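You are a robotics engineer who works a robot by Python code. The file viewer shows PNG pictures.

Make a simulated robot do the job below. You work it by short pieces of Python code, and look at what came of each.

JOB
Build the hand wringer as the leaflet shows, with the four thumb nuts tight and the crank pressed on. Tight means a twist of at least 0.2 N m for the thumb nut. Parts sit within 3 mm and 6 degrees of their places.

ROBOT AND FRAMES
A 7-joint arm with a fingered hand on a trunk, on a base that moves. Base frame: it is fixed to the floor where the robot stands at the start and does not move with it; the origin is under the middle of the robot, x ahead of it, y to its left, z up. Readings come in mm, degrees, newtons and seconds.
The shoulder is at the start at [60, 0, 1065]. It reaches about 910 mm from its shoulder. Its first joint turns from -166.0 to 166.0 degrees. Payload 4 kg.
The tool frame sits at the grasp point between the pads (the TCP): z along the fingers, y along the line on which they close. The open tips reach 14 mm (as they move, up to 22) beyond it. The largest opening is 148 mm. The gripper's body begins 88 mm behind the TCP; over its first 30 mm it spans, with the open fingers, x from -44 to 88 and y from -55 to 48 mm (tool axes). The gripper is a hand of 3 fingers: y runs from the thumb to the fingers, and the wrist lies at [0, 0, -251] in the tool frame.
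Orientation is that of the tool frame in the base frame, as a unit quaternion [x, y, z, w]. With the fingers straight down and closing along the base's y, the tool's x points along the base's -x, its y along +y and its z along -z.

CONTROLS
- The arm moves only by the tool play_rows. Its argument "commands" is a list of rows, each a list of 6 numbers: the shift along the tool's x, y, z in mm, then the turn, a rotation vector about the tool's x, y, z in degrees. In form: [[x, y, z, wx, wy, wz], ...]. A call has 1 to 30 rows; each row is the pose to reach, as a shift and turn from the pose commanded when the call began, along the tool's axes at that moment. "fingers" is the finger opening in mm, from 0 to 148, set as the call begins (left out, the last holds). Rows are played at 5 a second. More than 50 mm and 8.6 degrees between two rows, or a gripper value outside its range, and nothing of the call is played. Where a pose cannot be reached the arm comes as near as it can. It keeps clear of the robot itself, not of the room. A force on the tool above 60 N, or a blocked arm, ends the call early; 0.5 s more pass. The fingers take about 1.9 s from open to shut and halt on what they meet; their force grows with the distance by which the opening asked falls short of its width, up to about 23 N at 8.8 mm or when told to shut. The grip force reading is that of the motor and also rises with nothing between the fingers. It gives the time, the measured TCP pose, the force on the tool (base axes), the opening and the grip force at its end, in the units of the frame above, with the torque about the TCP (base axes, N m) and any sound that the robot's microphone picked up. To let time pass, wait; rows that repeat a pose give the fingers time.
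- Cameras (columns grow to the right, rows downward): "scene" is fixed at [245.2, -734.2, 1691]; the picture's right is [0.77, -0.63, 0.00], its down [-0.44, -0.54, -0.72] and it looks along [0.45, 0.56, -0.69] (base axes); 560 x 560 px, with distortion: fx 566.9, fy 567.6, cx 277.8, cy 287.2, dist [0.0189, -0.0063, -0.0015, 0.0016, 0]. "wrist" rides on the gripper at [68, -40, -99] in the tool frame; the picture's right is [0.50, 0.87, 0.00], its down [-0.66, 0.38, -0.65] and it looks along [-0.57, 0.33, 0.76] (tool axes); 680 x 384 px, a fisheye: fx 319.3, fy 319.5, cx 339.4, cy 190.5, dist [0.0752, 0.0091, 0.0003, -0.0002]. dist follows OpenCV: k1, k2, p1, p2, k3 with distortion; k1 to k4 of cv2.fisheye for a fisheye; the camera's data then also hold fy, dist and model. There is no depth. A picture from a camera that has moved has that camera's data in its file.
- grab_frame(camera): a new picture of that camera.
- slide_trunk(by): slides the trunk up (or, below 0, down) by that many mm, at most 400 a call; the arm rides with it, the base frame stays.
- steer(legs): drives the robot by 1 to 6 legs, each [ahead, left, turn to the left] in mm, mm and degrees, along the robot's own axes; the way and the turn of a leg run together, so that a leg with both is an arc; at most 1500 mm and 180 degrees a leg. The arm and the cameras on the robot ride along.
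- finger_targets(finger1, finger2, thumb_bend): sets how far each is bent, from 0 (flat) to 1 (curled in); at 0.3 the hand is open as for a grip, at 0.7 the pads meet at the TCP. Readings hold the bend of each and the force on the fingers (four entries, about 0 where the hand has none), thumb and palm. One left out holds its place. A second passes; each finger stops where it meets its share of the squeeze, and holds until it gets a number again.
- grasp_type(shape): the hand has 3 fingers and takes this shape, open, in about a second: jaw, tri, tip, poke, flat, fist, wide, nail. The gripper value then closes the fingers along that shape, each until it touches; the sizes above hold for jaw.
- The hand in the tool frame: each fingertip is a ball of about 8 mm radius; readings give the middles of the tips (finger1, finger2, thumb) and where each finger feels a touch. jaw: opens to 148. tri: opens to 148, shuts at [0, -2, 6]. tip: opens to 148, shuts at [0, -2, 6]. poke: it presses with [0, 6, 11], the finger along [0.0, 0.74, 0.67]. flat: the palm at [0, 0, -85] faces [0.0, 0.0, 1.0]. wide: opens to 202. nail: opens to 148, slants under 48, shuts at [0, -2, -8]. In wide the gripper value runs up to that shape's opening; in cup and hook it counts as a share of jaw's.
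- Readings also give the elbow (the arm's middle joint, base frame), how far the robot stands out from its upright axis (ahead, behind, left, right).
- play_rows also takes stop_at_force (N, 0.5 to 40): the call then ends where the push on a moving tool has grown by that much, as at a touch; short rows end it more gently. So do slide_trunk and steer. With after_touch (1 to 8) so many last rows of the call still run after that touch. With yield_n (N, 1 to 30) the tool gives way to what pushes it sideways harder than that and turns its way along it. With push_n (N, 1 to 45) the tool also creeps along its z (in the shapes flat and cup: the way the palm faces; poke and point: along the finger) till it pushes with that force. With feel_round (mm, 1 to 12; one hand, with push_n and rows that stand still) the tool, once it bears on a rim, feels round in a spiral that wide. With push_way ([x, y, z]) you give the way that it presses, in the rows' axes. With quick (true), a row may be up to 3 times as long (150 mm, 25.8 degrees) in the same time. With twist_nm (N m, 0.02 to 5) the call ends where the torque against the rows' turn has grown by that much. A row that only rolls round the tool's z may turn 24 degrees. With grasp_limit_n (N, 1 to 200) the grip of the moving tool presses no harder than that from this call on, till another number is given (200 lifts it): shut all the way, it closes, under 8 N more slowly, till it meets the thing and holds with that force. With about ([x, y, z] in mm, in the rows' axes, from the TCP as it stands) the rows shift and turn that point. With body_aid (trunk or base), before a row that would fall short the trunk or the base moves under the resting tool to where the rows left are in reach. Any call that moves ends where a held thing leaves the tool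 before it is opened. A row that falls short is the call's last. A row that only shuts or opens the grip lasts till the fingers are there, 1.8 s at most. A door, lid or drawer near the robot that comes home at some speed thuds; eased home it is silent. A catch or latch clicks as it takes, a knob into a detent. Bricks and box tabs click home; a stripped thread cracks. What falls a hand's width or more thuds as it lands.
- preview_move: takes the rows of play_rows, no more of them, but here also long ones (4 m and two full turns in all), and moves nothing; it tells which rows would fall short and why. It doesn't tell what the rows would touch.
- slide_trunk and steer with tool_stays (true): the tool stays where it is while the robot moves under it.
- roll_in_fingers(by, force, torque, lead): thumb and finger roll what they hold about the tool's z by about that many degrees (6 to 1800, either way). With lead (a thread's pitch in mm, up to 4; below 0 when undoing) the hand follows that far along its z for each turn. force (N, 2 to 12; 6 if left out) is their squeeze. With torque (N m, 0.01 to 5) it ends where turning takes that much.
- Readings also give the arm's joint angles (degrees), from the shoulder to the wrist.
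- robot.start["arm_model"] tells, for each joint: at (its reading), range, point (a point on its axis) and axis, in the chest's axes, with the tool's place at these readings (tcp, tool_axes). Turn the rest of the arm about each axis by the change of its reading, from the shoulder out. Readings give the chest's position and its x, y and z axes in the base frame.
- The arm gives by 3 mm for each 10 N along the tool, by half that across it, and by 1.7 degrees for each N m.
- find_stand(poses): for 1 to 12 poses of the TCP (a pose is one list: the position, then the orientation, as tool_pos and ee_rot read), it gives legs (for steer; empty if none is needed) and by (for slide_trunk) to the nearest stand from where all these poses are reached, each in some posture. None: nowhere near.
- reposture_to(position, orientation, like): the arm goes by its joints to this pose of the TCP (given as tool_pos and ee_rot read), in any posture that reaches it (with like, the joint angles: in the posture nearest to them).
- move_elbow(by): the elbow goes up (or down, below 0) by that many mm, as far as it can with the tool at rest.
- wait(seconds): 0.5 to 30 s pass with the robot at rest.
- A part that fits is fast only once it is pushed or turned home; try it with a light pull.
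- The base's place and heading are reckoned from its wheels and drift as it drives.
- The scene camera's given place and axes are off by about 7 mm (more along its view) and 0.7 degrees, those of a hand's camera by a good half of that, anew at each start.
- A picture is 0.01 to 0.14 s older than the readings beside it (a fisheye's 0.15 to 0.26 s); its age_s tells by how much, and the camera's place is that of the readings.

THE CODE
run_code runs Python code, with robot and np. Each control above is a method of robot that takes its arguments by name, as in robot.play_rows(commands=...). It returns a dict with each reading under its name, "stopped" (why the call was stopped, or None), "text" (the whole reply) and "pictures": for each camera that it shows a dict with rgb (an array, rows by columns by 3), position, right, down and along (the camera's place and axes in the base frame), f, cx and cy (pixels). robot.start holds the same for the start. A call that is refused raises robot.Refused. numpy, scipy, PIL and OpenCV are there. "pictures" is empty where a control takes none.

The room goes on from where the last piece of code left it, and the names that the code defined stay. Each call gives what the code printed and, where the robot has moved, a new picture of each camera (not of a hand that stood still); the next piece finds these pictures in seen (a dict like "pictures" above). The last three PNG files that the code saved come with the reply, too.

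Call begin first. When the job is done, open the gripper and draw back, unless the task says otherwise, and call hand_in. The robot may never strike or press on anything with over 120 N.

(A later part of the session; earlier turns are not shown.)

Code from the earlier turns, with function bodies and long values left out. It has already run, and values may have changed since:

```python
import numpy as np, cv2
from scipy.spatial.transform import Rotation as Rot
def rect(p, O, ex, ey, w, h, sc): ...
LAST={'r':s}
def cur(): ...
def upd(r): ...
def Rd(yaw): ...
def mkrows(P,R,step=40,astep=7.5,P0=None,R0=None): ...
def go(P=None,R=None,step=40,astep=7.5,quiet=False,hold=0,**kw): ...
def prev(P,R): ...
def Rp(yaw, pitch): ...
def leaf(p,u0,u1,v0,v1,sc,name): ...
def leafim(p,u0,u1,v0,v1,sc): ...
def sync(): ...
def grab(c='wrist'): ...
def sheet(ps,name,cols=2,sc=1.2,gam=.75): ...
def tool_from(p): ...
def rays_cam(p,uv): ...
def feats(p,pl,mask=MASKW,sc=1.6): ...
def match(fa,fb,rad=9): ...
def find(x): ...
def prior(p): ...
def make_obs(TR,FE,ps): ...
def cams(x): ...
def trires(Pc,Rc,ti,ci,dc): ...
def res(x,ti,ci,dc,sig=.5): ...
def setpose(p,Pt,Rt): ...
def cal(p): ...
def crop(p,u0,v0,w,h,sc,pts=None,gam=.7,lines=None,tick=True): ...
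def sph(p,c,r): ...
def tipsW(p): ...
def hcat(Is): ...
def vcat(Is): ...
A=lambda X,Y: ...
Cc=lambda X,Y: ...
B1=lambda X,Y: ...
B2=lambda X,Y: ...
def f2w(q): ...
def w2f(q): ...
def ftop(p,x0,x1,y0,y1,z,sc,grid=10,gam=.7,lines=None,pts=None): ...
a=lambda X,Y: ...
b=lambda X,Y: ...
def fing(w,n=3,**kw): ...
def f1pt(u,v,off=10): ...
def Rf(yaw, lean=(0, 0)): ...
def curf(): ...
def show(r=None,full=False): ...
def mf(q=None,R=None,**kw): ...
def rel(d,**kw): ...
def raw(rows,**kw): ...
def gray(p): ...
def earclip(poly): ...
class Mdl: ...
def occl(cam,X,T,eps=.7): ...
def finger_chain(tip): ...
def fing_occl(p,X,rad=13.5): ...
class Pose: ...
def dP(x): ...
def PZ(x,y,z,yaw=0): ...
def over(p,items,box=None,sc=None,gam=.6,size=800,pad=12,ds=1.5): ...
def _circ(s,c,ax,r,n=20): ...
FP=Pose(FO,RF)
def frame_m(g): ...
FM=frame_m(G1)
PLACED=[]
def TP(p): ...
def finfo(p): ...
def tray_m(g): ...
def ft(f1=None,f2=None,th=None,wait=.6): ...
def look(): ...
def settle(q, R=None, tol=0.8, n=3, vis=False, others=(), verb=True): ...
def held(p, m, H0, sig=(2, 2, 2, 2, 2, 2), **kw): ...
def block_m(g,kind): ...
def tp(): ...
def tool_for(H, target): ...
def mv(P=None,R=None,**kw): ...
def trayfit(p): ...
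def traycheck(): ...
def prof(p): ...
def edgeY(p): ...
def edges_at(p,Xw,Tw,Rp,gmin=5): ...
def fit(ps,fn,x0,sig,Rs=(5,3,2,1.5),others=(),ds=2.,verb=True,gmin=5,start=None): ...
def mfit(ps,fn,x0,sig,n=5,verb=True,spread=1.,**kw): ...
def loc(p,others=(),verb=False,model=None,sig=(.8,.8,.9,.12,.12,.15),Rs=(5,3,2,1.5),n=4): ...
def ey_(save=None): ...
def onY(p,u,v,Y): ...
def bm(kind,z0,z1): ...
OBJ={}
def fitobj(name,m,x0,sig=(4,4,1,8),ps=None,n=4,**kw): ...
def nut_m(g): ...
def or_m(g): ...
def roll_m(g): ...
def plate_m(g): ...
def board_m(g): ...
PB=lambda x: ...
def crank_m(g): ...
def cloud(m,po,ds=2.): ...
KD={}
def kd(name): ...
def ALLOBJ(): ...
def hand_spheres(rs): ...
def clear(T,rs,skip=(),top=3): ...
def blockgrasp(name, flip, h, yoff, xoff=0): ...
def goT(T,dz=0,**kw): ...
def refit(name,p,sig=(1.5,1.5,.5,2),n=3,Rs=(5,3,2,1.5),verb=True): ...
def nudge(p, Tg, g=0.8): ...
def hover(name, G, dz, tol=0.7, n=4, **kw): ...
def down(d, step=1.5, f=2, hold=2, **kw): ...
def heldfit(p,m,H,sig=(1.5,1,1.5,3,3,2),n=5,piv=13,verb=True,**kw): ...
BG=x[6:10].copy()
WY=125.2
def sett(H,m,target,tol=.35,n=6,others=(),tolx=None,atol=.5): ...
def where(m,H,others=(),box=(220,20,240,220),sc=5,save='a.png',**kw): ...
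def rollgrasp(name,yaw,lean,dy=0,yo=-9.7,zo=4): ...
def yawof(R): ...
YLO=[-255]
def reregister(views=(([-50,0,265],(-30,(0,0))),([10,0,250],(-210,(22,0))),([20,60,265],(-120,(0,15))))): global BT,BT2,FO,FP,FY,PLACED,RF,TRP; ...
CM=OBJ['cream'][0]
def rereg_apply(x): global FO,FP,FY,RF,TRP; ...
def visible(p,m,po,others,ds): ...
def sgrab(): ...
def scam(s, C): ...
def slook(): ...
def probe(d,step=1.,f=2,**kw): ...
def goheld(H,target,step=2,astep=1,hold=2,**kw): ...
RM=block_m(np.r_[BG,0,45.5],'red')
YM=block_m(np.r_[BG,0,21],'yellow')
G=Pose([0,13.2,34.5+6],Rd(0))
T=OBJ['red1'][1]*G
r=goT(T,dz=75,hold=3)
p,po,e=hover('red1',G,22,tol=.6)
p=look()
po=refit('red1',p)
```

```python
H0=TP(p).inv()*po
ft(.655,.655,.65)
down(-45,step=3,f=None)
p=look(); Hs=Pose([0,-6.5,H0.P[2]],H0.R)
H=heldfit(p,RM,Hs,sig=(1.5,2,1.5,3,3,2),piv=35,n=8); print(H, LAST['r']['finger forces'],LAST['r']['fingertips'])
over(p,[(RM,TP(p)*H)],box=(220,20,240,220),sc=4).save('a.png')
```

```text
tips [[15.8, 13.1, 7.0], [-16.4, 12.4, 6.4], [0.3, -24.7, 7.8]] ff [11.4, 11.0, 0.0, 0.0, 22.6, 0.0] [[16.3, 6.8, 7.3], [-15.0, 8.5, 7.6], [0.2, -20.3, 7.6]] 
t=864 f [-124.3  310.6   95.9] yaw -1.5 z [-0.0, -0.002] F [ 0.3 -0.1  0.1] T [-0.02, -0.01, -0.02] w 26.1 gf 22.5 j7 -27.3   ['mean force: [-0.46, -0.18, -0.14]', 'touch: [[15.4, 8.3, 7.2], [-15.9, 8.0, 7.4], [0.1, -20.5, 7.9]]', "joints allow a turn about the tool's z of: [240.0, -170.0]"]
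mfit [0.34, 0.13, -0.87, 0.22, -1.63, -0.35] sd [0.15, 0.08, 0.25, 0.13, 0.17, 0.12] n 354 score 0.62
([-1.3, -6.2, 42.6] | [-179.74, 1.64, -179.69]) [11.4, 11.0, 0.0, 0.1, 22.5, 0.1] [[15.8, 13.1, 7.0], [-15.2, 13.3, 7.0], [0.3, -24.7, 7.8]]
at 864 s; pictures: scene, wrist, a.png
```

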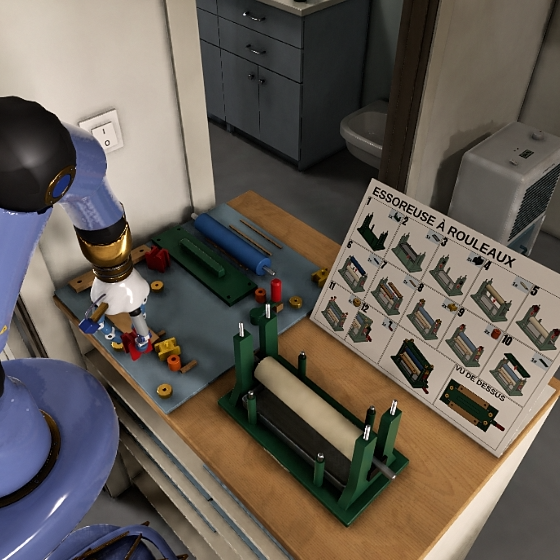

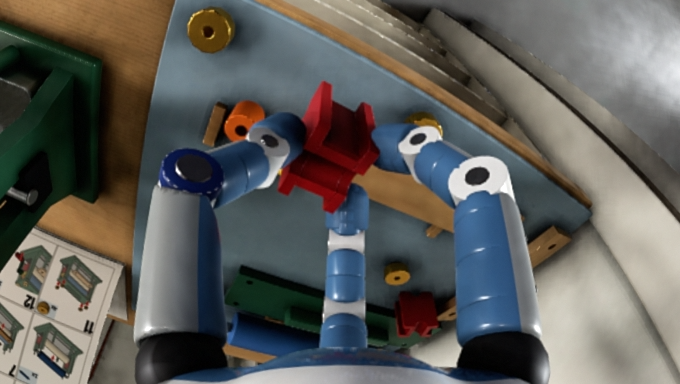

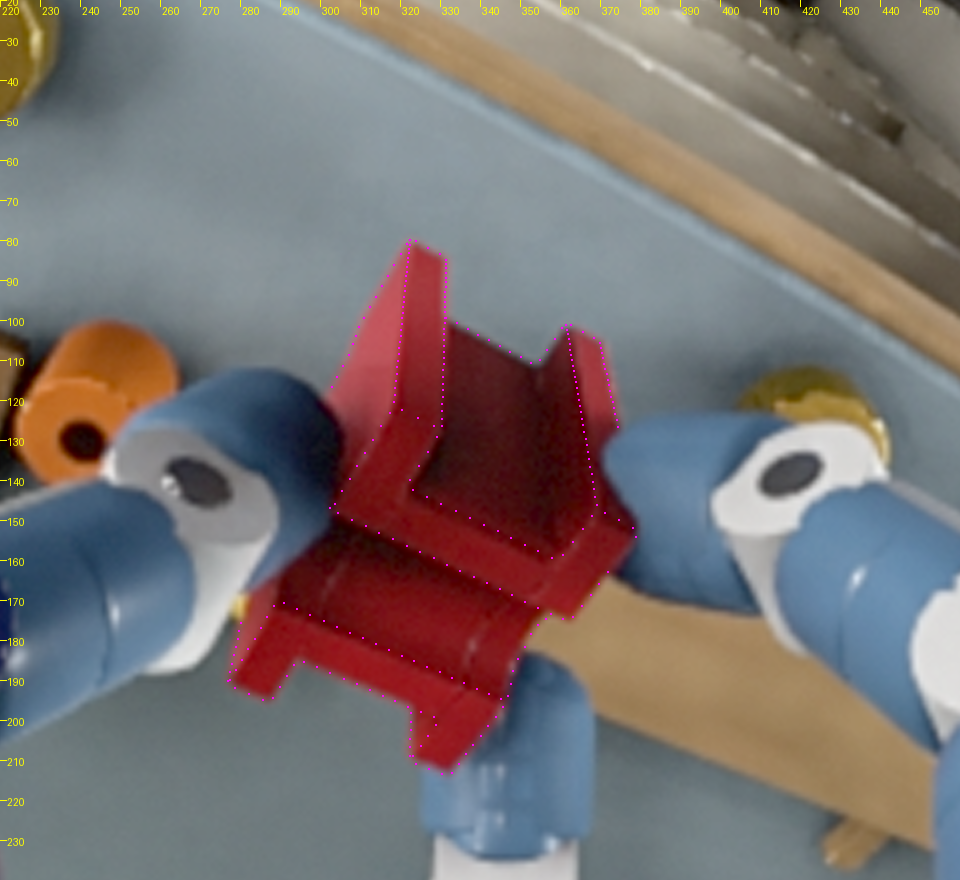

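```python
Hb=heldfit(p,RM,Hs,sig=(1.5,2,1.5,.1,.1,2),piv=35,n=4); print(Hb)
H=Pose((H.P+Hb.P)/2,Rot.concatenate([H.R,Hb.R]).mean()); print(H)
del OBJ['red1']; KD.clear()
for z in (172,150,120,100,80):
    q,Rq=tool_for(H,PZ(0,-WY,z)); print(z,q,clear(Pose(f2w(q),Rq),(20.5,20.5,25)))
mf([-100,280,270],quiet=True,step=30)
q,Rq=tool_for(H,PZ(0,-WY,222)); r=mf(q,Rq,hold=2); print(r['elbow'])
p=sett(H,RM,PZ(0,-WY,205),tol=.8,n=3)
goheld(H,PZ(0,-WY,174),step=3,stop_at_force=3)
p=sett(H,RM,PZ(0,-WY,173),tol=.35,tolx=.6)
over(p,[(RM,TP(p)*H),(FM,FP)],box=(220,20,240,220),sc=4,gam=.5).save('a.png')
```

```text
mfit [0.72, 0.32, -1.52, -0.04, -0.07, -0.28] sd [0.15, 0.08, 0.22, 0.08, 0.09, 0.12] n 350 score 0.56
([-0.8, -6.2, 43.2] | [180.0, 0.07, -179.76])
([-1.0, -6.2, 42.9] | [-179.87, 0.86, -179.72])
172 [  -0.4 -118.9  214.9] [(11.4, 'frame', 'f1.2'), (inf, 'blue', 'f1.0'), (inf, 'board1', 'f1.0')]
150 [  -0.4 -118.9  192.9] [(7.9, 'frame', 'f1.2'), (inf, 'blue', 'f1.0'), (inf, 'board1', 'f1.0')]
120 [  -0.4 -118.9  162.9] [(-0.1, 'frame', 'f1.2'), (inf, 'blue', 'f1.0'), (inf, 'board1', 'f1.0')]
100 [  -0.4 -118.9  142.9] [(-0.1, 'frame', 'f1.2'), (inf, 'blue', 'f1.0'), (inf, 'board1', 'f1.0')]
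80 [  -0.4 -118.9  122.9] [(-0.1, 'frame', 'f1.2'), (71.3, 'tray', 'f2.2'), (inf, 'blue', 'f1.0')]
t=868 f [  -2.6 -118.1  262.5] yaw -0.1 z [-0.02, 0.005] F [-0.2  0.1 -0.6] T [-0.03, 0.02, -0.04] w 25.8 gf 22.2 j7 -97.5   ['mean force: [0.46, -1.08, 0.21]', 'touch: [[15.2, 7.1, 6.6], [-14.9, 8.2, 6.6], [-0.6, -19.4, 7.9]]', "joints allow a turn about the tool's z of: [300.0, -80.0]"]
[305.7, -437.0, 1327.7]
sett 3 ([-0.2, -125.0, 204.9] | [-0.01, -0.42, 0.15]) [-0.1, 0.1, -0.1, -0.2, 0.1, -0.1]
sett 0 ([-0.3, -125.0, 173.9] | [-0.03, 0.39, -0.38]) [0.1, 0.6, -0.9, -0.1, 0.0, -0.1]
at 877 s; pictures: scene, wrist, a.png
```

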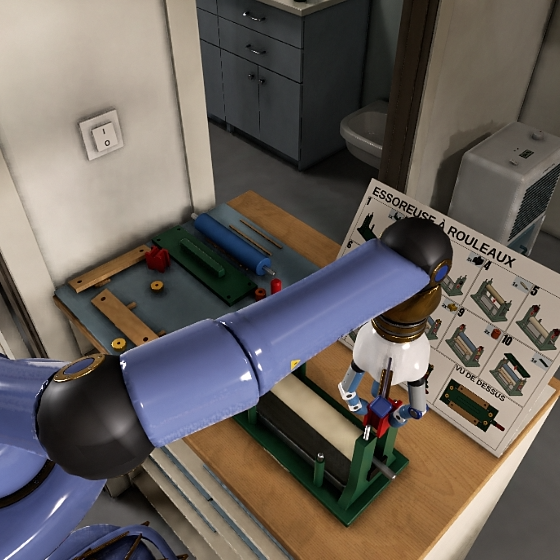

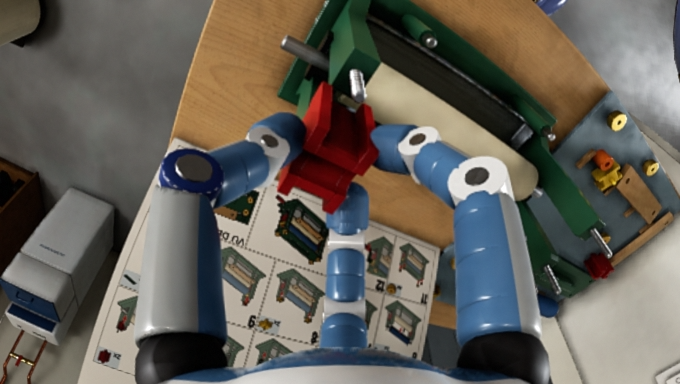

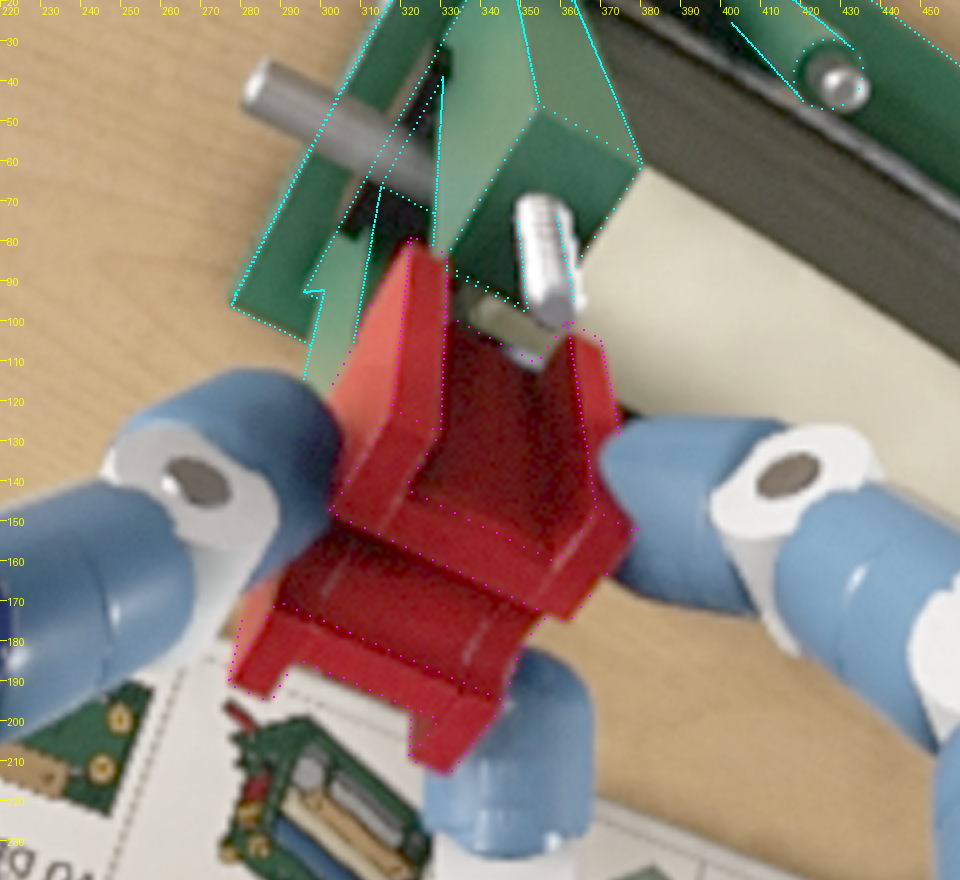

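```python
r=down(14,step=1,f=4); p=where(RM,H,save=None)
if not r['stopped']:
    r=down(40,step=2,f=5); p=where(RM,H,save=None)
if not r['stopped']:
    r=down(44,step=1.7,f=5); p=where(RM,H,sc=4)
```

```text
t=880 f [  -0.8 -118.7  202.7] yaw -0.0 z [-0.022, -0.001] F [ 0.3 -0.4 -0.9] T [-0.04, 0.0, -0.03] w 25.7 gf 22.7 j7 -94.7   ['mean force: [0.27, -0.48, -0.56]', 'touch: [[15.4, 6.9, 6.9], [-16.0, 7.9, 7.1], [0.2, -20.6, 7.7]]', "joints allow a turn about the tool's z of: [300.0, -80.0]"]
held at ([-0.2, -124.5, 159.9] | [-0.02, 0.37, -0.37]) [-0.3, 0.6, -0.7, -0.1, 0.0, -0.1]
t=885 f [  -1.5 -118.7  164. ] yaw -0.0 z [-0.022, -0.001] F [ 0.5 -0.  -0.2] T [0.0, -0.02, 0.02] w 25.7 gf 22.5 j7 -92.8   ['mean force: [0.12, 0.23, -0.48]', 'touch: [[15.2, 7.1, 6.5], [-15.5, 8.1, 7.3], [-0.2, -20.7, 8.6]]', "joints allow a turn about the tool's z of: [340.0, -80.0]"]
held at ([-0.1, -125.1, 119.4] | [-0.06, 0.38, -0.35]) [0.8, -0.1, -1.3, -0.1, -0.0, -0.0]
t=890 f [  -1.2 -118.2  123.2] yaw -0.0 z [-0.022, -0.001] F [0.8 0.2 0.8] T [-0.03, 0.02, 0.02] w 25.6 gf 23.5 j7 -91.3 | stop: stopped in row 27: the force on the tool changed by as much as was asked; the commanded pose now lies on the row's line, as far along as the tool got ['touch: [[15.2, 7.4, 7.8], [-13.7, 6.6, 6.0], [-0.3, -20.4, 7.8]]', "joints allow a turn about the tool's z of: [340.0, -80.0]", "stopped in row 27: the force on the tool changed by as much as was asked; the commanded pose now lies on the row's line, as far along as the tool got"]
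held at ([-0.1, -124.9, 79.0] | [-0.14, 0.34, -0.34]) [0.3, -0.3, -1.3, -0.2, -0.0, -0.0]
at 890 s; pictures: scene, wrist, a.png
```

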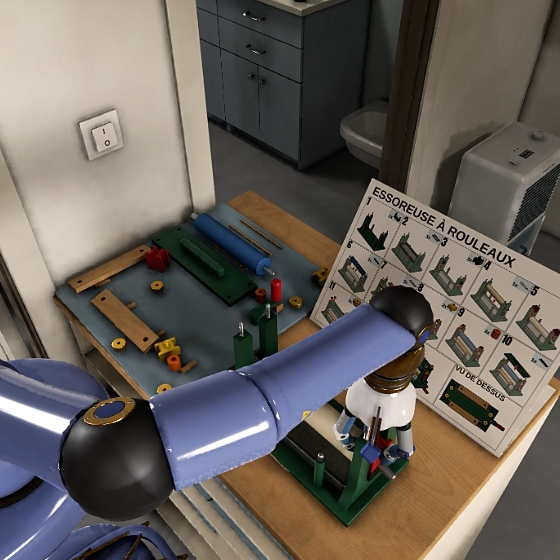

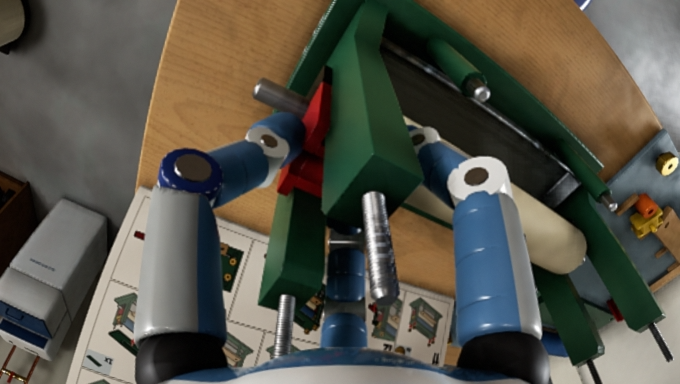

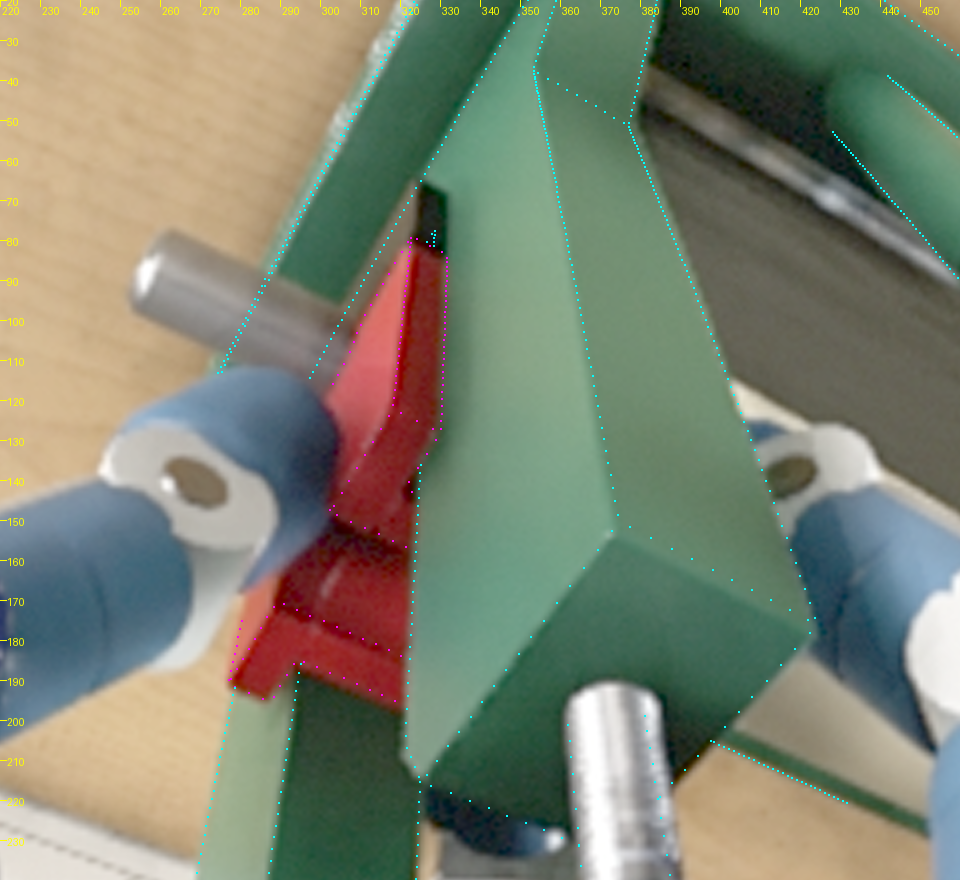

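```python
ft(.6,.6,.56)
r=down(-100,step=4,f=4)
PLACED.append((RM,FP*PZ(0,-WY,80)))
mf([0,-60,265],Rf(0),quiet=True); p=loc(look()); print(finfo(p))
YLO[0]=-200
ft(.61,.61,.535,wait=0)
mf([20,330,250],Rf(60),quiet=True)
T=OBJ['red2'][1]*G; print(yawof(T.R)); prev(T.P+[0,0,70],T.R); prev(T.P,T.R)
over(slook(),[PLACED[-1],(FM,FP)],box=(310,390,105,120),sc=7).save('b.png')
```

```text
tips [[22.6, 13.4, 5.8], [-23.3, 12.7, 5.6], [0.3, -33.9, 5.9]] ff [0.0, 1.1, 0.0, 0.0, 0.1, 0.0] [None, [-21.3, 5.4, 6.1], None] 
t=898 f [  -1.1 -119.4  223.5] yaw -0.0 z [-0.022, -0.001] F [-0.1  0.1 -0.7] T [0.0, 0.0, -0.03] w 38.2 gf 0.0 j7 -95.8   ['mean force: [-0.39, -0.16, 0.23]', "joints allow a turn about the tool's z of: [300.0, -80.0]"]
[-0.94, -58.76, 262.65] rot [-0.38, -0.1, -0.05] corr [0.1, 0.1, -1.7, -0.2, -0.1, 0.0]
tips [[21.1, 11.8, 6.0], [-22.6, 11.9, 5.9], [-0.1, -39.5, 6.6]] ff [0.0, 0.0, 0.2, 0.0, 0.1, 0.1] None 
112.11013324650776
every row is in reach
fingertips at the last pose, as now bent (base frame): [[619.0, 114.0, 974.0], [600.0, 152.0, 974.0], [656.0, 155.0, 974.0]]
every row is in reach
fingertips at the last pose, as now bent (base frame): [[619.0, 114.0, 904.0], [600.0, 152.0, 904.0], [656.0, 155.0, 904.0]]
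at 902 s; pictures: scene, wrist, b.png
```

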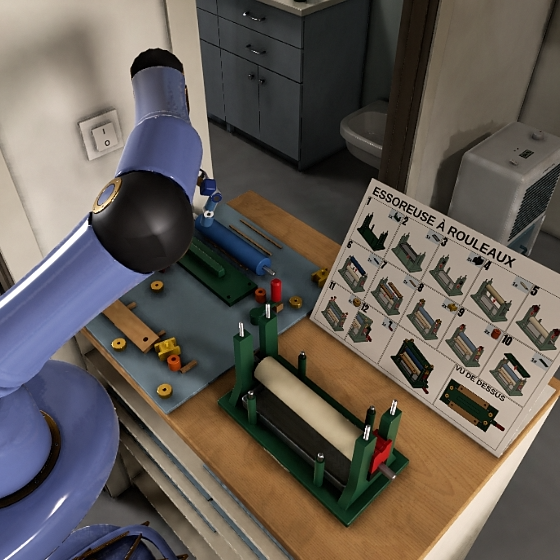

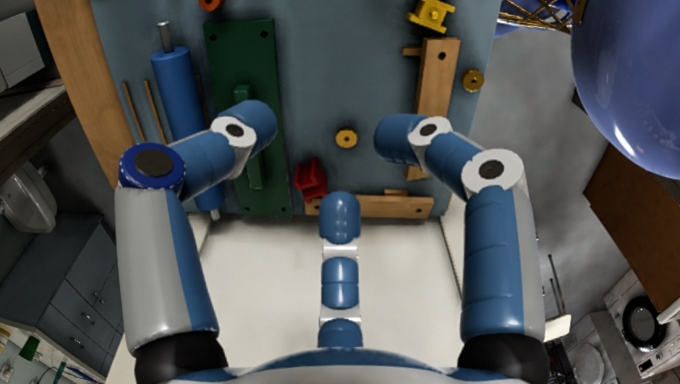

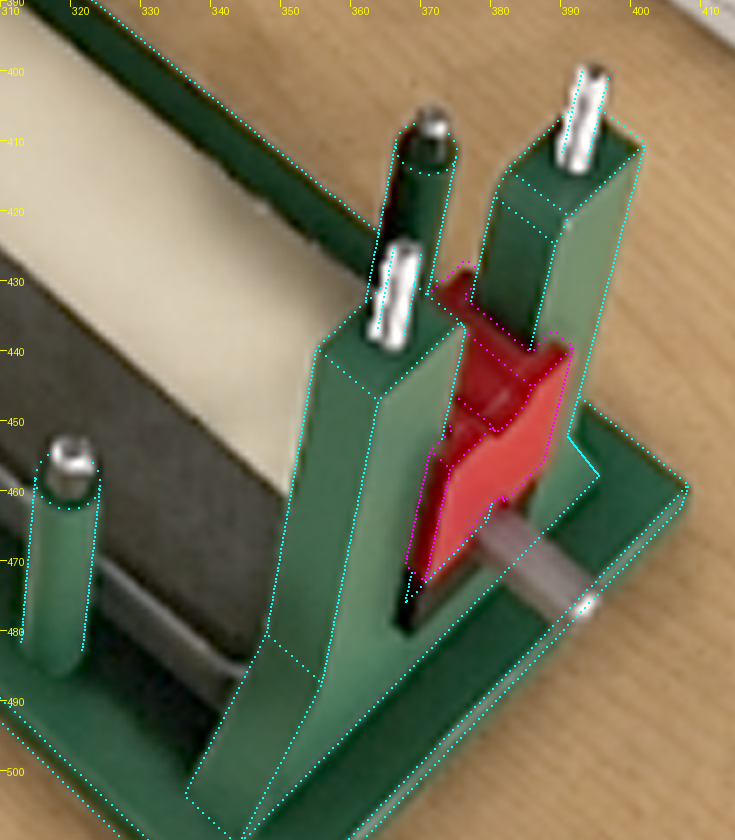

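```python
r=goT(T,dz=80,step=25,astep=5,hold=3); print(r['elbow'],r['joint angles'])
p,po,e=hover('red2',G,55,sig=(3,3,.5,3))
over(p,[(RM,po)],size=800,pad=25).save('a.png')
```

```text
t=905 f [ 47.2 504.9 130. ] yaw 112.2 z [-0.004, 0.001] F [ 0.7  0.2 -0.1] T [0.05, -0.01, 0.04] w 40.7 gf 0.1 j7 -128.4   ['mean force: [0.23, 0.22, -0.43]', "joints allow a turn about the tool's z of: [360.0, -40.0]"]
[519.4, -171.0, 1265.0] [7.1, 68.0, 81.4, 87.6, -67.2, 82.9, -128.4]
hover 2 err [-0.5  0.6 -1.6] [-0.  -0.2  0.1] thing ([56.6, 508.5, 7.8] | [0.0, 0.0, 111.87]) score 0.62
at 912 s; pictures: scene, wrist, a.png
```

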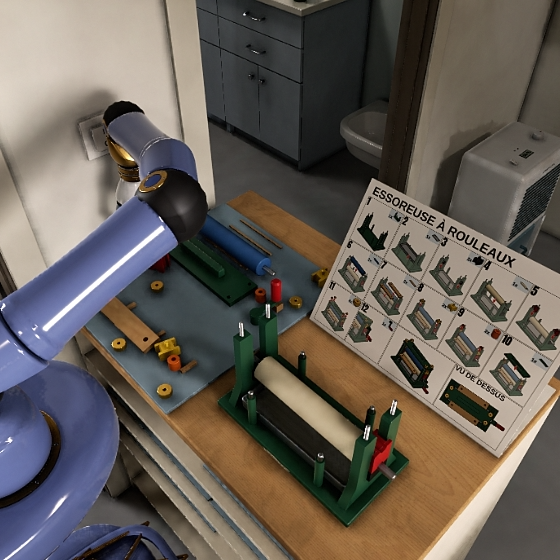

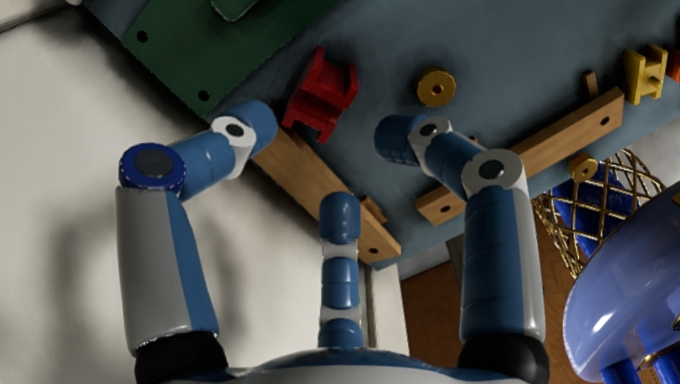

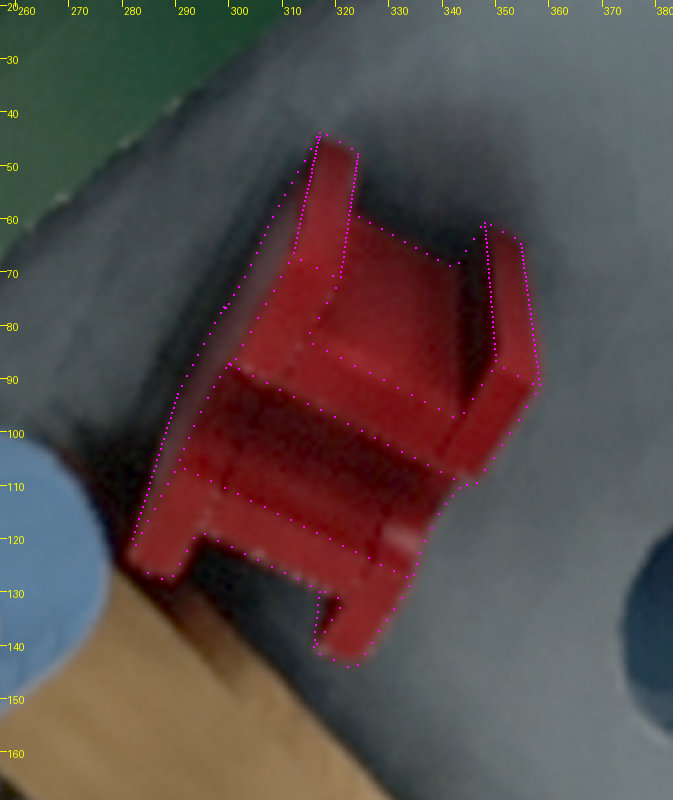

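```python
OBJ['red2']=(RM,po)
down(33,step=3,f=3)
p,po,e=hover('red2',G,22,tol=.6); OBJ['red2']=(RM,po)
r=down(22-e[2],step=2,f=3)
p=look(); po=refit('red2',p); H0=TP(p).inv()*po; print('block in tool',H0)
assert not r['stopped'] and abs(H0.P[0])<2 and abs(H0.P[1]+13.2)<2
ft(.655,.655,.65)
down(-50,step=3,f=None)
p=look(); Hs=Pose([0,-6.5,H0.P[2]],H0.R)
H=heldfit(p,RM,Hs,sig=(1.5,2,1.5,3,3,2),piv=35,n=8); print(H, LAST['r']['finger forces'],LAST['r']['fingertips'])
Hb=heldfit(p,RM,Hs,sig=(1.5,2,1.5,.1,.1,2),piv=35,n=4); print(Hb)
over(p,[(RM,TP(p)*H)],box=(220,20,240,220),sc=4).save('a.png')
```

```text
t=915 f [ 43.4 503.2  71.2] yaw 112.0 z [0.002, -0.004] F [-0.3 -0.7  0.5] T [0.0, 0.01, 0.0] w 40.7 gf 0.1 j7 -125.4   ['mean force: [0.05, 0.15, 0.05]', "joints allow a turn about the tool's z of: [360.0, -40.0]"]
hover 0 err [-0.   0.4 -1.7] [-0.  -0.2  0.1] thing ([56.3, 508.6, 7.3] | [0.0, 0.0, 111.88]) score 0.63
t=918 f [ 44.2 504.9  46.8] yaw 112.0 z [0.002, -0.004] F [-0.3 -0.4  0.2] T [0.04, -0.01, 0.0] w 40.7 gf 0.0 j7 -125.0   ['mean force: [-0.42, -0.14, -0.01]', "joints allow a turn about the tool's z of: [360.0, -40.0]"]
mfit [-0.33, -0.6, 0.21, 0.09] sd [0.13, 0.06, 0.19, 0.11] n 327 score 0.61
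block in tool ([0.2, -12.6, 39.1] | [-179.96, 0.28, -179.95])
tips [[16.0, 13.5, 7.1], [-17.1, 12.9, 6.5], [0.6, -25.3, 7.7]] ff [11.0, 11.2, 0.1, 0.1, 22.3, 0.0] [[16.7, 7.5, 6.8], [-16.4, 7.3, 6.5], [-0.1, -20.3, 8.3]] 
t=923 f [ 43.9 503.4  97.8] yaw 112.0 z [0.002, -0.004] F [-0.4  0.  -1.1] T [0.03, -0.02, 0.01] w 26.3 gf 22.5 j7 -126.3   ['mean force: [-0.27, 0.11, -0.64]', 'touch: [[15.6, 8.1, 7.1], [-16.2, 8.2, 6.9], [-0.5, -20.1, 8.1]]', "joints allow a turn about the tool's z of: [360.0, -40.0]"]
mfit [-0.06, 0.14, -0.54, 0.38, -0.71, -0.4] sd [0.14, 0.08, 0.22, 0.12, 0.17, 0.12] n 363 score 0.65
([-0.4, -6.1, 39.6] | [-179.58, 0.98, -179.54]) [11.1, 11.3, 0.0, 0.0, 22.3, 0.0] [[16.0, 13.5, 7.1], [-17.1, 12.9, 6.5], [0.6, -25.3, 7.7]]
mfit [0.25, 0.32, -1.06, 0.06, -0.03, -0.3] sd [0.13, 0.08, 0.2, 0.08, 0.09, 0.12] n 362 score 0.63
([-0.3, -6.1, 40.1] | [-179.9, 0.31, -179.65])
at 923 s; pictures: scene, wrist, a.png
```

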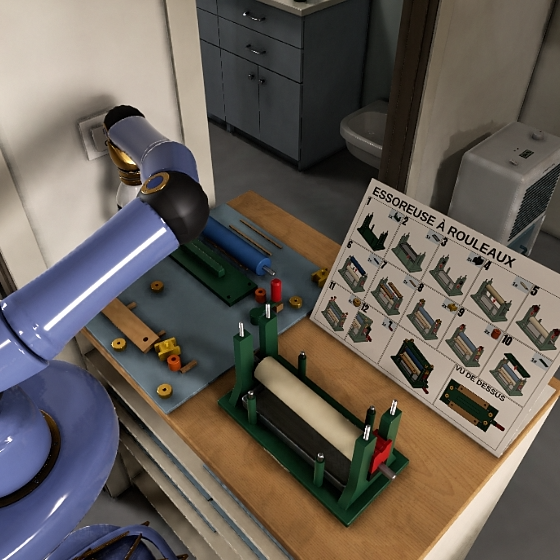

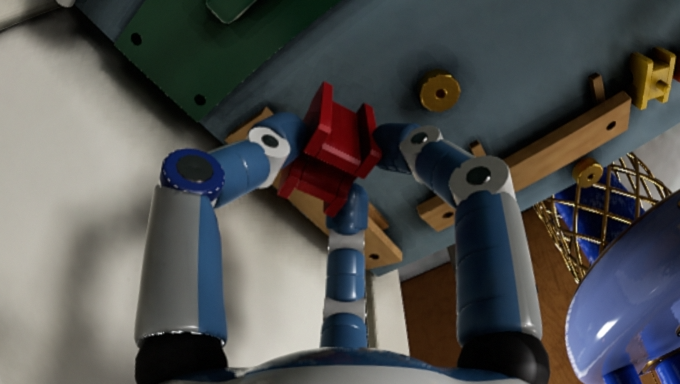

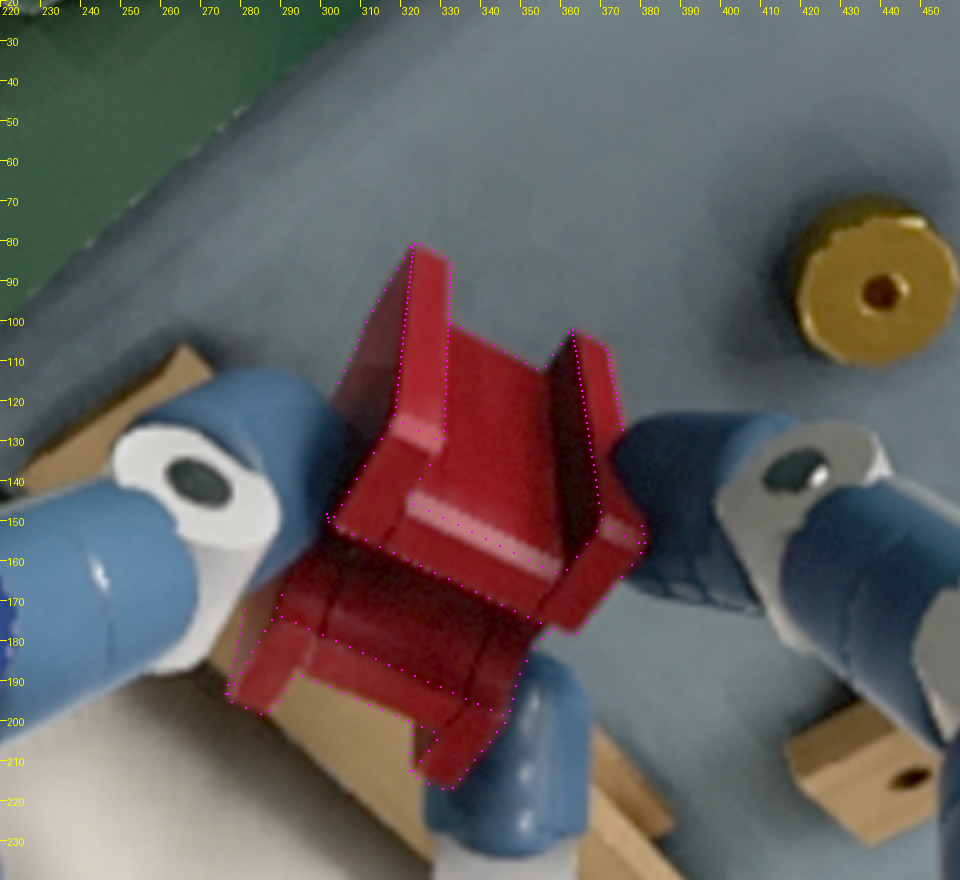

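```python
H=Pose((H.P+Hb.P)/2,Rot.concatenate([H.R,Hb.R]).mean()); del OBJ['red2']; KD.clear()
mf([30,400,200],Rf(100),step=25,quiet=True)
mf([0,300,270],Rf(10),quiet=True); YLO[0]=-255
mf([0,220,270],Rf(-90),quiet=True)
q,Rq=tool_for(H,PZ(0,WY,225,180)); print(yawof(Rq)); r=mf(q,Rq,hold=2); print(r['elbow'])
p=sett(H,RM,PZ(0,WY,205,180),tol=.8,n=3)
goheld(H,PZ(0,WY,174,180),step=3,stop_at_force=3)
p=sett(H,RM,PZ(0,WY,173,180),tol=.35,tolx=.6)
over(p,[(RM,TP(p)*H),(FM,FP)],box=(220,20,240,220),sc=4,gam=.5).save('a.png')
```

```text
-179.5962012805985
t=934 f [ -1.5 118.3 264.9] yaw -179.3 z [0.008, 0.002] F [ 0.4 -0.5 -1.2] T [-0.01, -0.02, 0.02] w 25.9 gf 22.5 j7 84.3   ['mean force: [0.64, -0.19, -0.43]', 'touch: [[16.1, 8.1, 6.9], [-14.9, 8.1, 7.4], [0.5, -20.1, 8.0]]', "joints allow a turn about the tool's z of: [90.0, -300.0]"]
[287.5, -239.8, 1465.6]
sett 2 ([-0.2, 125.1, 205.9] | [0.2, -0.06, 179.76]) [-0.3, 0.7, -1.8, -0.0, -0.0, -0.1]
sett 3 ([0.2, 124.9, 172.2] | [0.16, -0.21, 179.79]) [-0.2, 0.4, -1.1, -0.0, -0.1, -0.0]
at 945 s; pictures: scene, wrist, a.png
```

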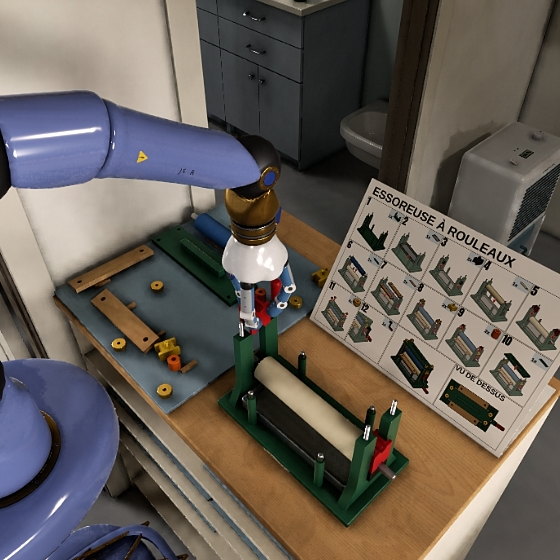

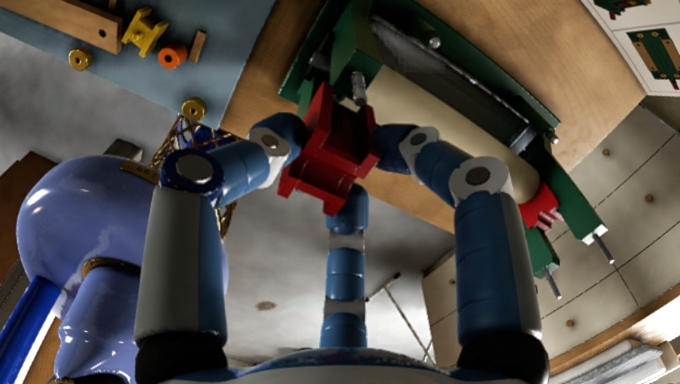

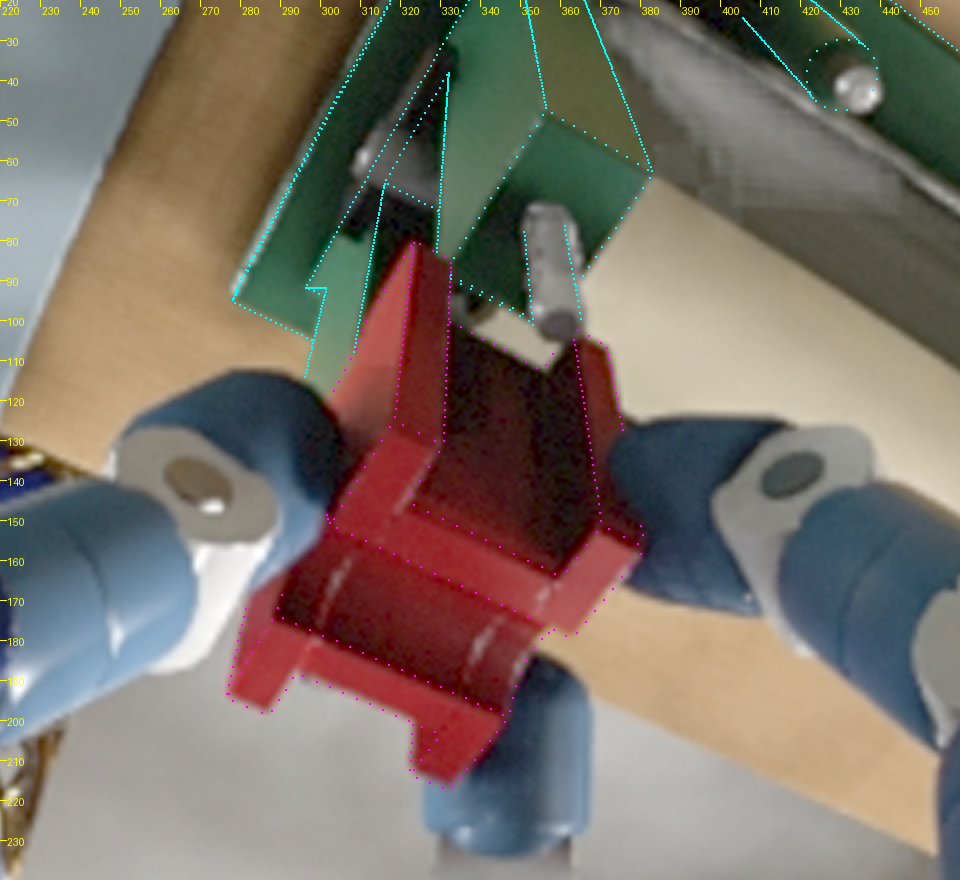

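```python
r=down(14,step=1,f=4); p=where(RM,H,save=None)
if not r['stopped']:
    r=down(40,step=2,f=5); p=where(RM,H,save=None)
if not r['stopped']:
    r=down(42,step=1.6,f=5); p=where(RM,H,sc=4)
```

```text
t=948 f [ -0.  117.5 199.9] yaw -179.8 z [0.006, 0.004] F [-0.6  0.3  0.7] T [-0.03, 0.05, -0.02] w 25.9 gf 22.6 j7 89.6   ['mean force: [0.24, 0.32, -0.67]', 'touch: [[15.4, 6.2, 7.9], [-14.3, 7.6, 7.6], [0.1, -20.3, 7.8]]', "joints allow a turn about the tool's z of: [90.0, -300.0]"]
held at ([0.2, 124.6, 158.7] | [0.13, -0.21, 179.84]) [-0.2, 0.2, -1.1, -0.1, 0.0, 0.0]
t=953 f [  1.1 118.2 160.2] yaw -179.8 z [0.006, 0.004] F [ 0.3  0.2 -0.6] T [0.01, 0.04, -0.01] w 25.9 gf 22.7 j7 92.8   ['mean force: [0.28, -0.14, -0.23]', 'touch: [[16.9, 6.3, 6.8], [-14.1, 8.5, 7.0], [0.4, -20.8, 8.3]]', "joints allow a turn about the tool's z of: [90.0, -300.0]"]
held at ([0.2, 124.8, 119.0] | [0.15, -0.23, 179.82]) [-0.9, 0.2, -1.5, -0.0, 0.0, -0.0]
t=959 f [  0.  116.9 120.3] yaw -179.8 z [0.006, 0.004] F [-0.4  0.   1.8] T [0.0, 0.0, -0.02] w 25.8 gf 22.6 j7 95.9 | stop: stopped in row 28: the force on the tool changed by as much as was asked; the commanded pose now lies on the row's line, as far along as the tool got ['touch: [[15.6, 6.7, 6.8], [-14.5, 7.8, 7.5], [-0.1, -20.8, 7.6]]', "joints allow a turn about the tool's z of: [150.0, -300.0]", "stopped in row 28: the force on the tool changed by as much as was asked; the commanded pose now lies on the row's line, as far along as the tool got"]
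held at ([-0.4, 124.1, 79.0] | [0.05, -0.14, 179.83]) [-1.1, 0.4, -1.4, 0.0, -0.1, 0.0]
at 959 s; pictures: scene, wrist, a.png
```

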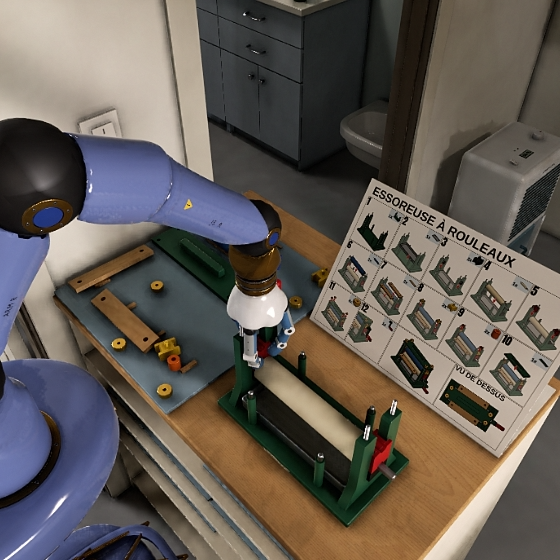

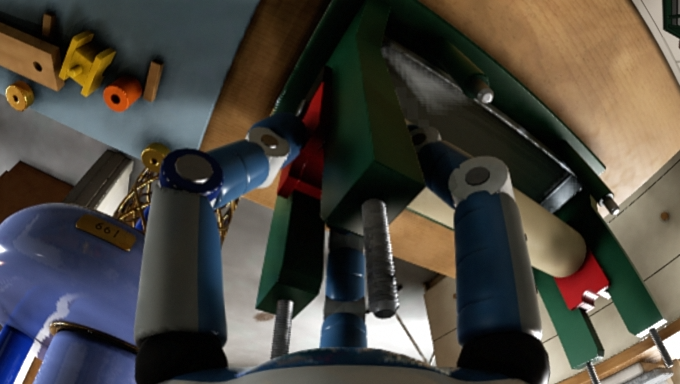

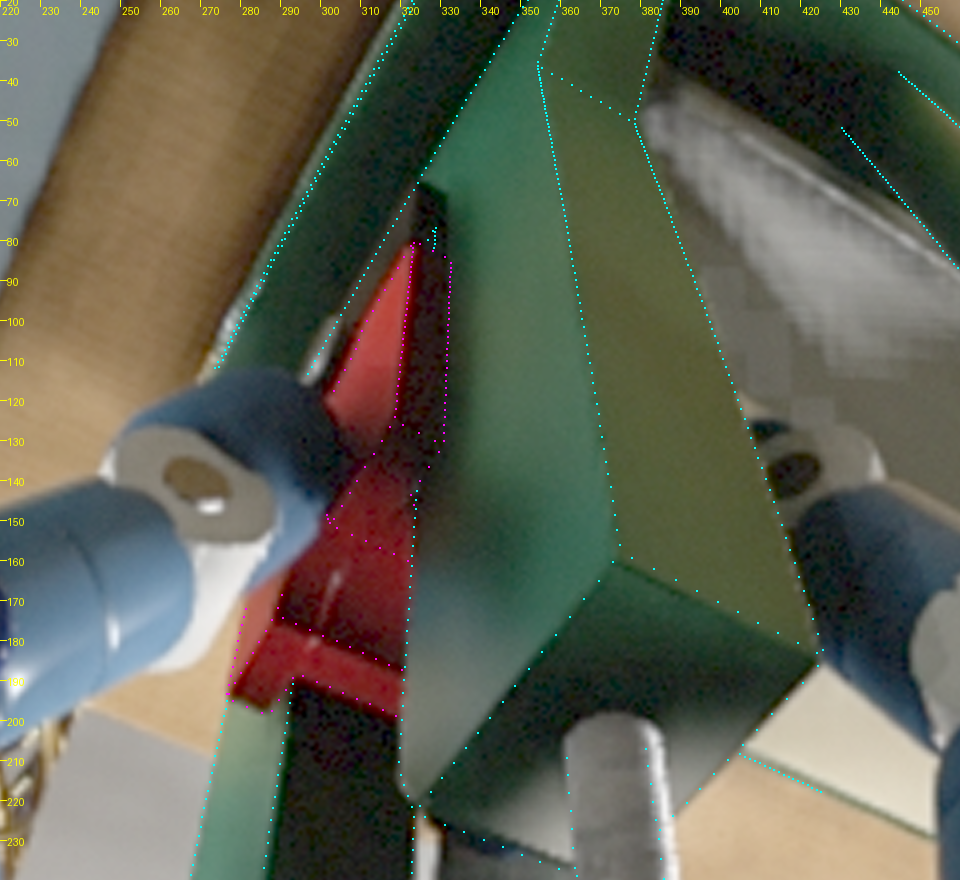

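```python
probe([0,1.2,.4],step=.4,f=3); p=where(RM,H,save=None)
ft(.6,.6,.56)
r=down(-100,step=4,f=4)
PLACED.append((RM,FP*PZ(0,WY,80,180)))
mf([0,90,265],Rf(-200),quiet=True); p=loc(look()); print(finfo(p))
x=fit([p],lambda x:(RM,FP*PZ(x[0],WY+x[1],80+x[2])),np.zeros(3),[1,1,2],others=[(FM,FP)]+PLACED[:-1],ds=1.2)
ft(.48,.48,.53,wait=0)
mf([100,330,250],Rf(-90),quiet=True)
BLM=OBJ['blue'][0]
for lean in (0,-4,-8):
    T=rollgrasp('blue',-90,lean,0,-8.5,-1); print(lean,FP.inv()*T,clear(T,(49,49,39.5),skip=('blue',)),clear(T,(49,49,39.5),top=1)); prev(T.P,T.R)
```

```text
t=960 f [  0.6 117.9 121.9] yaw -179.8 z [0.006, 0.004] F [ 0.5 -0.1 -0.5] T [-0.03, 0.04, -0.01] w 25.8 gf 22.5 j7 96.0   ['touch: [[15.0, 7.5, 7.5], [-14.7, 6.6, 7.1], [0.3, -20.9, 8.4]]', "joints allow a turn about the tool's z of: [150.0, -300.0]"]
held at ([0.0, 124.8, 79.2] | [0.07, -0.16, 179.85]) [-0.8, 0.1, -2.8, 0.0, -0.0, 0.0]
tips [[22.6, 14.4, 5.9], [-23.3, 13.7, 5.7], [0.8, -33.9, 6.0]] ff [0.2, 1.8, 0.1, 0.0, 0.1, 0.0] [None, [-21.0, 7.2, 5.8], None] 
t=968 f [ -0.2 119.5 221.6] yaw -179.8 z [0.008, 0.004] F [ 0.5 -0.3  0.4] T [0.01, 0.01, -0.01] w 38.2 gf 0.1 j7 87.4   ['mean force: [-0.22, 0.03, 0.68]', "joints allow a turn about the tool's z of: [90.0, -300.0]"]
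[1.08, 91.13, 260.38] rot [-0.09, 0.02, 159.78] corr [1.2, 2.0, -3.2, 0.2, -0.2, -0.1]
fit [-0.07, 1.28, -1.66] sd [0.52, 0.1, 1.36] n 166 / 236 score 0.38
tips [[41.9, 24.2, 5.7], [-40.5, 24.7, 5.8], [0.0, -38.5, 6.0]] ff [0.0, 0.1, 0.1, 0.0, 0.1, 0.0] None 
0 ([214.8, 440.9, 28.6] | [180.0, 0.0, 89.13]) [(-0.5, 'plate', 'f3.2'), (1.2, 'fix', 'f3.2'), (inf, 'board1', 'f1.0')] [(-0.5, 'plate', 'f3.2')]
every row is in reach
fingertips at the last pose, as now bent (base frame): [[816.0, 133.0, 884.0], [821.0, 50.0, 884.0], [755.0, 87.0, 884.0]]
-4 ([214.7, 440.9, 28.0] | [-176.0, 0.0, 89.13]) [(0.3, 'plate', 'f3.2'), (0.7, 'fix', 'f2.2'), (inf, 'board1', 'f1.0')] [(0.3, 'plate', 'f3.2')]
every row is in reach
fingertips at the last pose, as now bent (base frame): [[815.0, 133.0, 882.0], [820.0, 50.0, 882.0], [755.0, 87.0, 886.0]]
-8 ([214.5, 440.9, 27.4] | [-172.0, 0.0, 89.13]) [(-1.0, 'fix', 'f2.2'), (1.4, 'plate', 'f3.2'), (inf, 'board1', 'f1.0')] [(-1.0, 'fix', 'f2.2')]
would fall short: row 1 (row 1: the arm is stretched; short by 12.0 mm and 0.0 degrees; no clear posture reaches the last pose from here; it does with the base 100.0 mm ahead and 0.0 to the left; it does with the tool turned by [11.0, -10.0, -1.0] degrees about the base axes; with body_aid the robot looks for a place from which the rows are in reach)
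fingertips at the last pose, as now bent (base frame): [[814.0, 133.0, 880.0], [819.0, 50.0, 880.0], [755.0, 87.0, 888.0]]
at 973 s; pictures: scene, wrist
```

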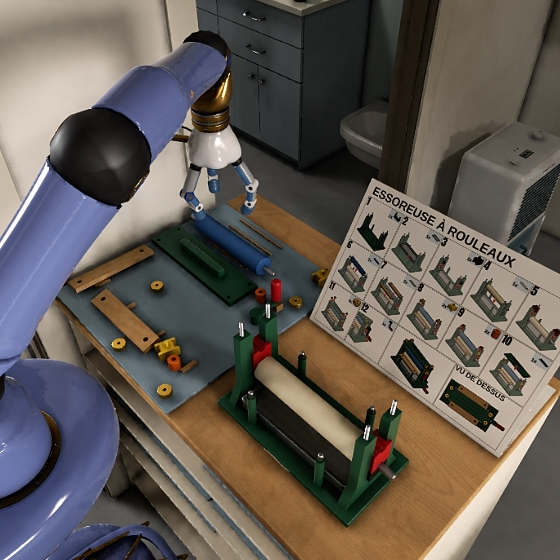

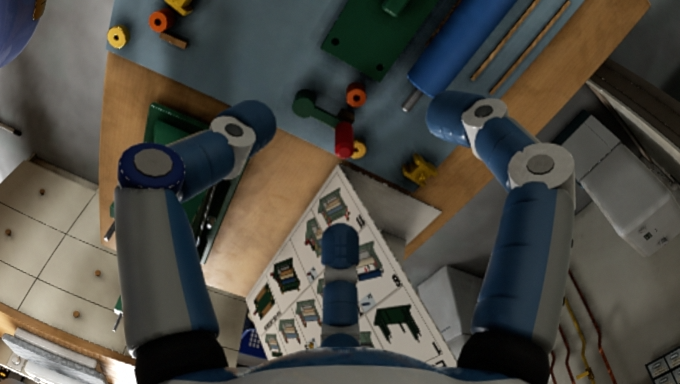

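```python
T=rollgrasp('blue',-90,-2,0,-8.5,-1)
mf([190,380,170],Rf(-90),quiet=True,hold=3); pa=look()
r=goT(T,dz=70,step=20,hold=3); print(r['elbow'],r['joint angles'],r['chest position']); pb=look()
for p in (pa,pb):
    for k in('blue','plate'): print(k,FP.inv()*refit(k,p,sig=(3,3,.3,1),n=4))
vcat([over(p,[(BLM,refit('blue',p,sig=(3,3,.3,1),verb=False)),(OBJ['plate'][0],refit('plate',p,sig=(3,3,.3,1),verb=False))],box=(120,0,480,330),sc=2.2) for p in (pa,pb)]).save('a.png')
```

```text
t=976 f [213.2 442.3  98.6] yaw -90.8 z [-0.033, -0.003] F [0.7 0.2 0.7] T [-0.02, 0.03, 0.0] w 61.7 gf 0.1 j7 33.5   ['mean force: [0.32, 0.2, -0.2]', "joints allow a turn about the tool's z of: [140.0, -210.0]"]
[525.0, -83.4, 1220.7] [-9.7, 72.8, 50.4, 35.4, -46.9, 85.2, 33.5] [147.2, -170.1, 1144.4]
mfit [0.74, 1.27, -0.25, 0.09] sd [0.12, 0.21, 0.27, 0.06] n 246 score 0.75
blue ([207.0, 442.3, 29.4] | [0.0, 0.0, -0.79])
mfit [0.69, 1.21, -0.55, 0.12] sd [0.18, 0.17, 0.26, 0.11] n 261 score 0.54
plate ([129.6, 450.4, 19.5] | [0.0, 0.0, -0.62])
mfit [-0.7, 0.49, -0.2, -0.0] sd [0.06, 0.32, 0.21, 0.03] n 289 score 0.81
blue ([205.6, 441.5, 29.4] | [0.0, 0.0, -0.88])
mfit [-0.84, 1.05, -0.75, -0.1] sd [0.06, 2.81, 0.19, 0.05] n 328 score 0.55
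plate ([128.1, 450.3, 19.3] | [0.0, 0.0, -0.84])
at 976 s; pictures: scene, wrist, a.png
```

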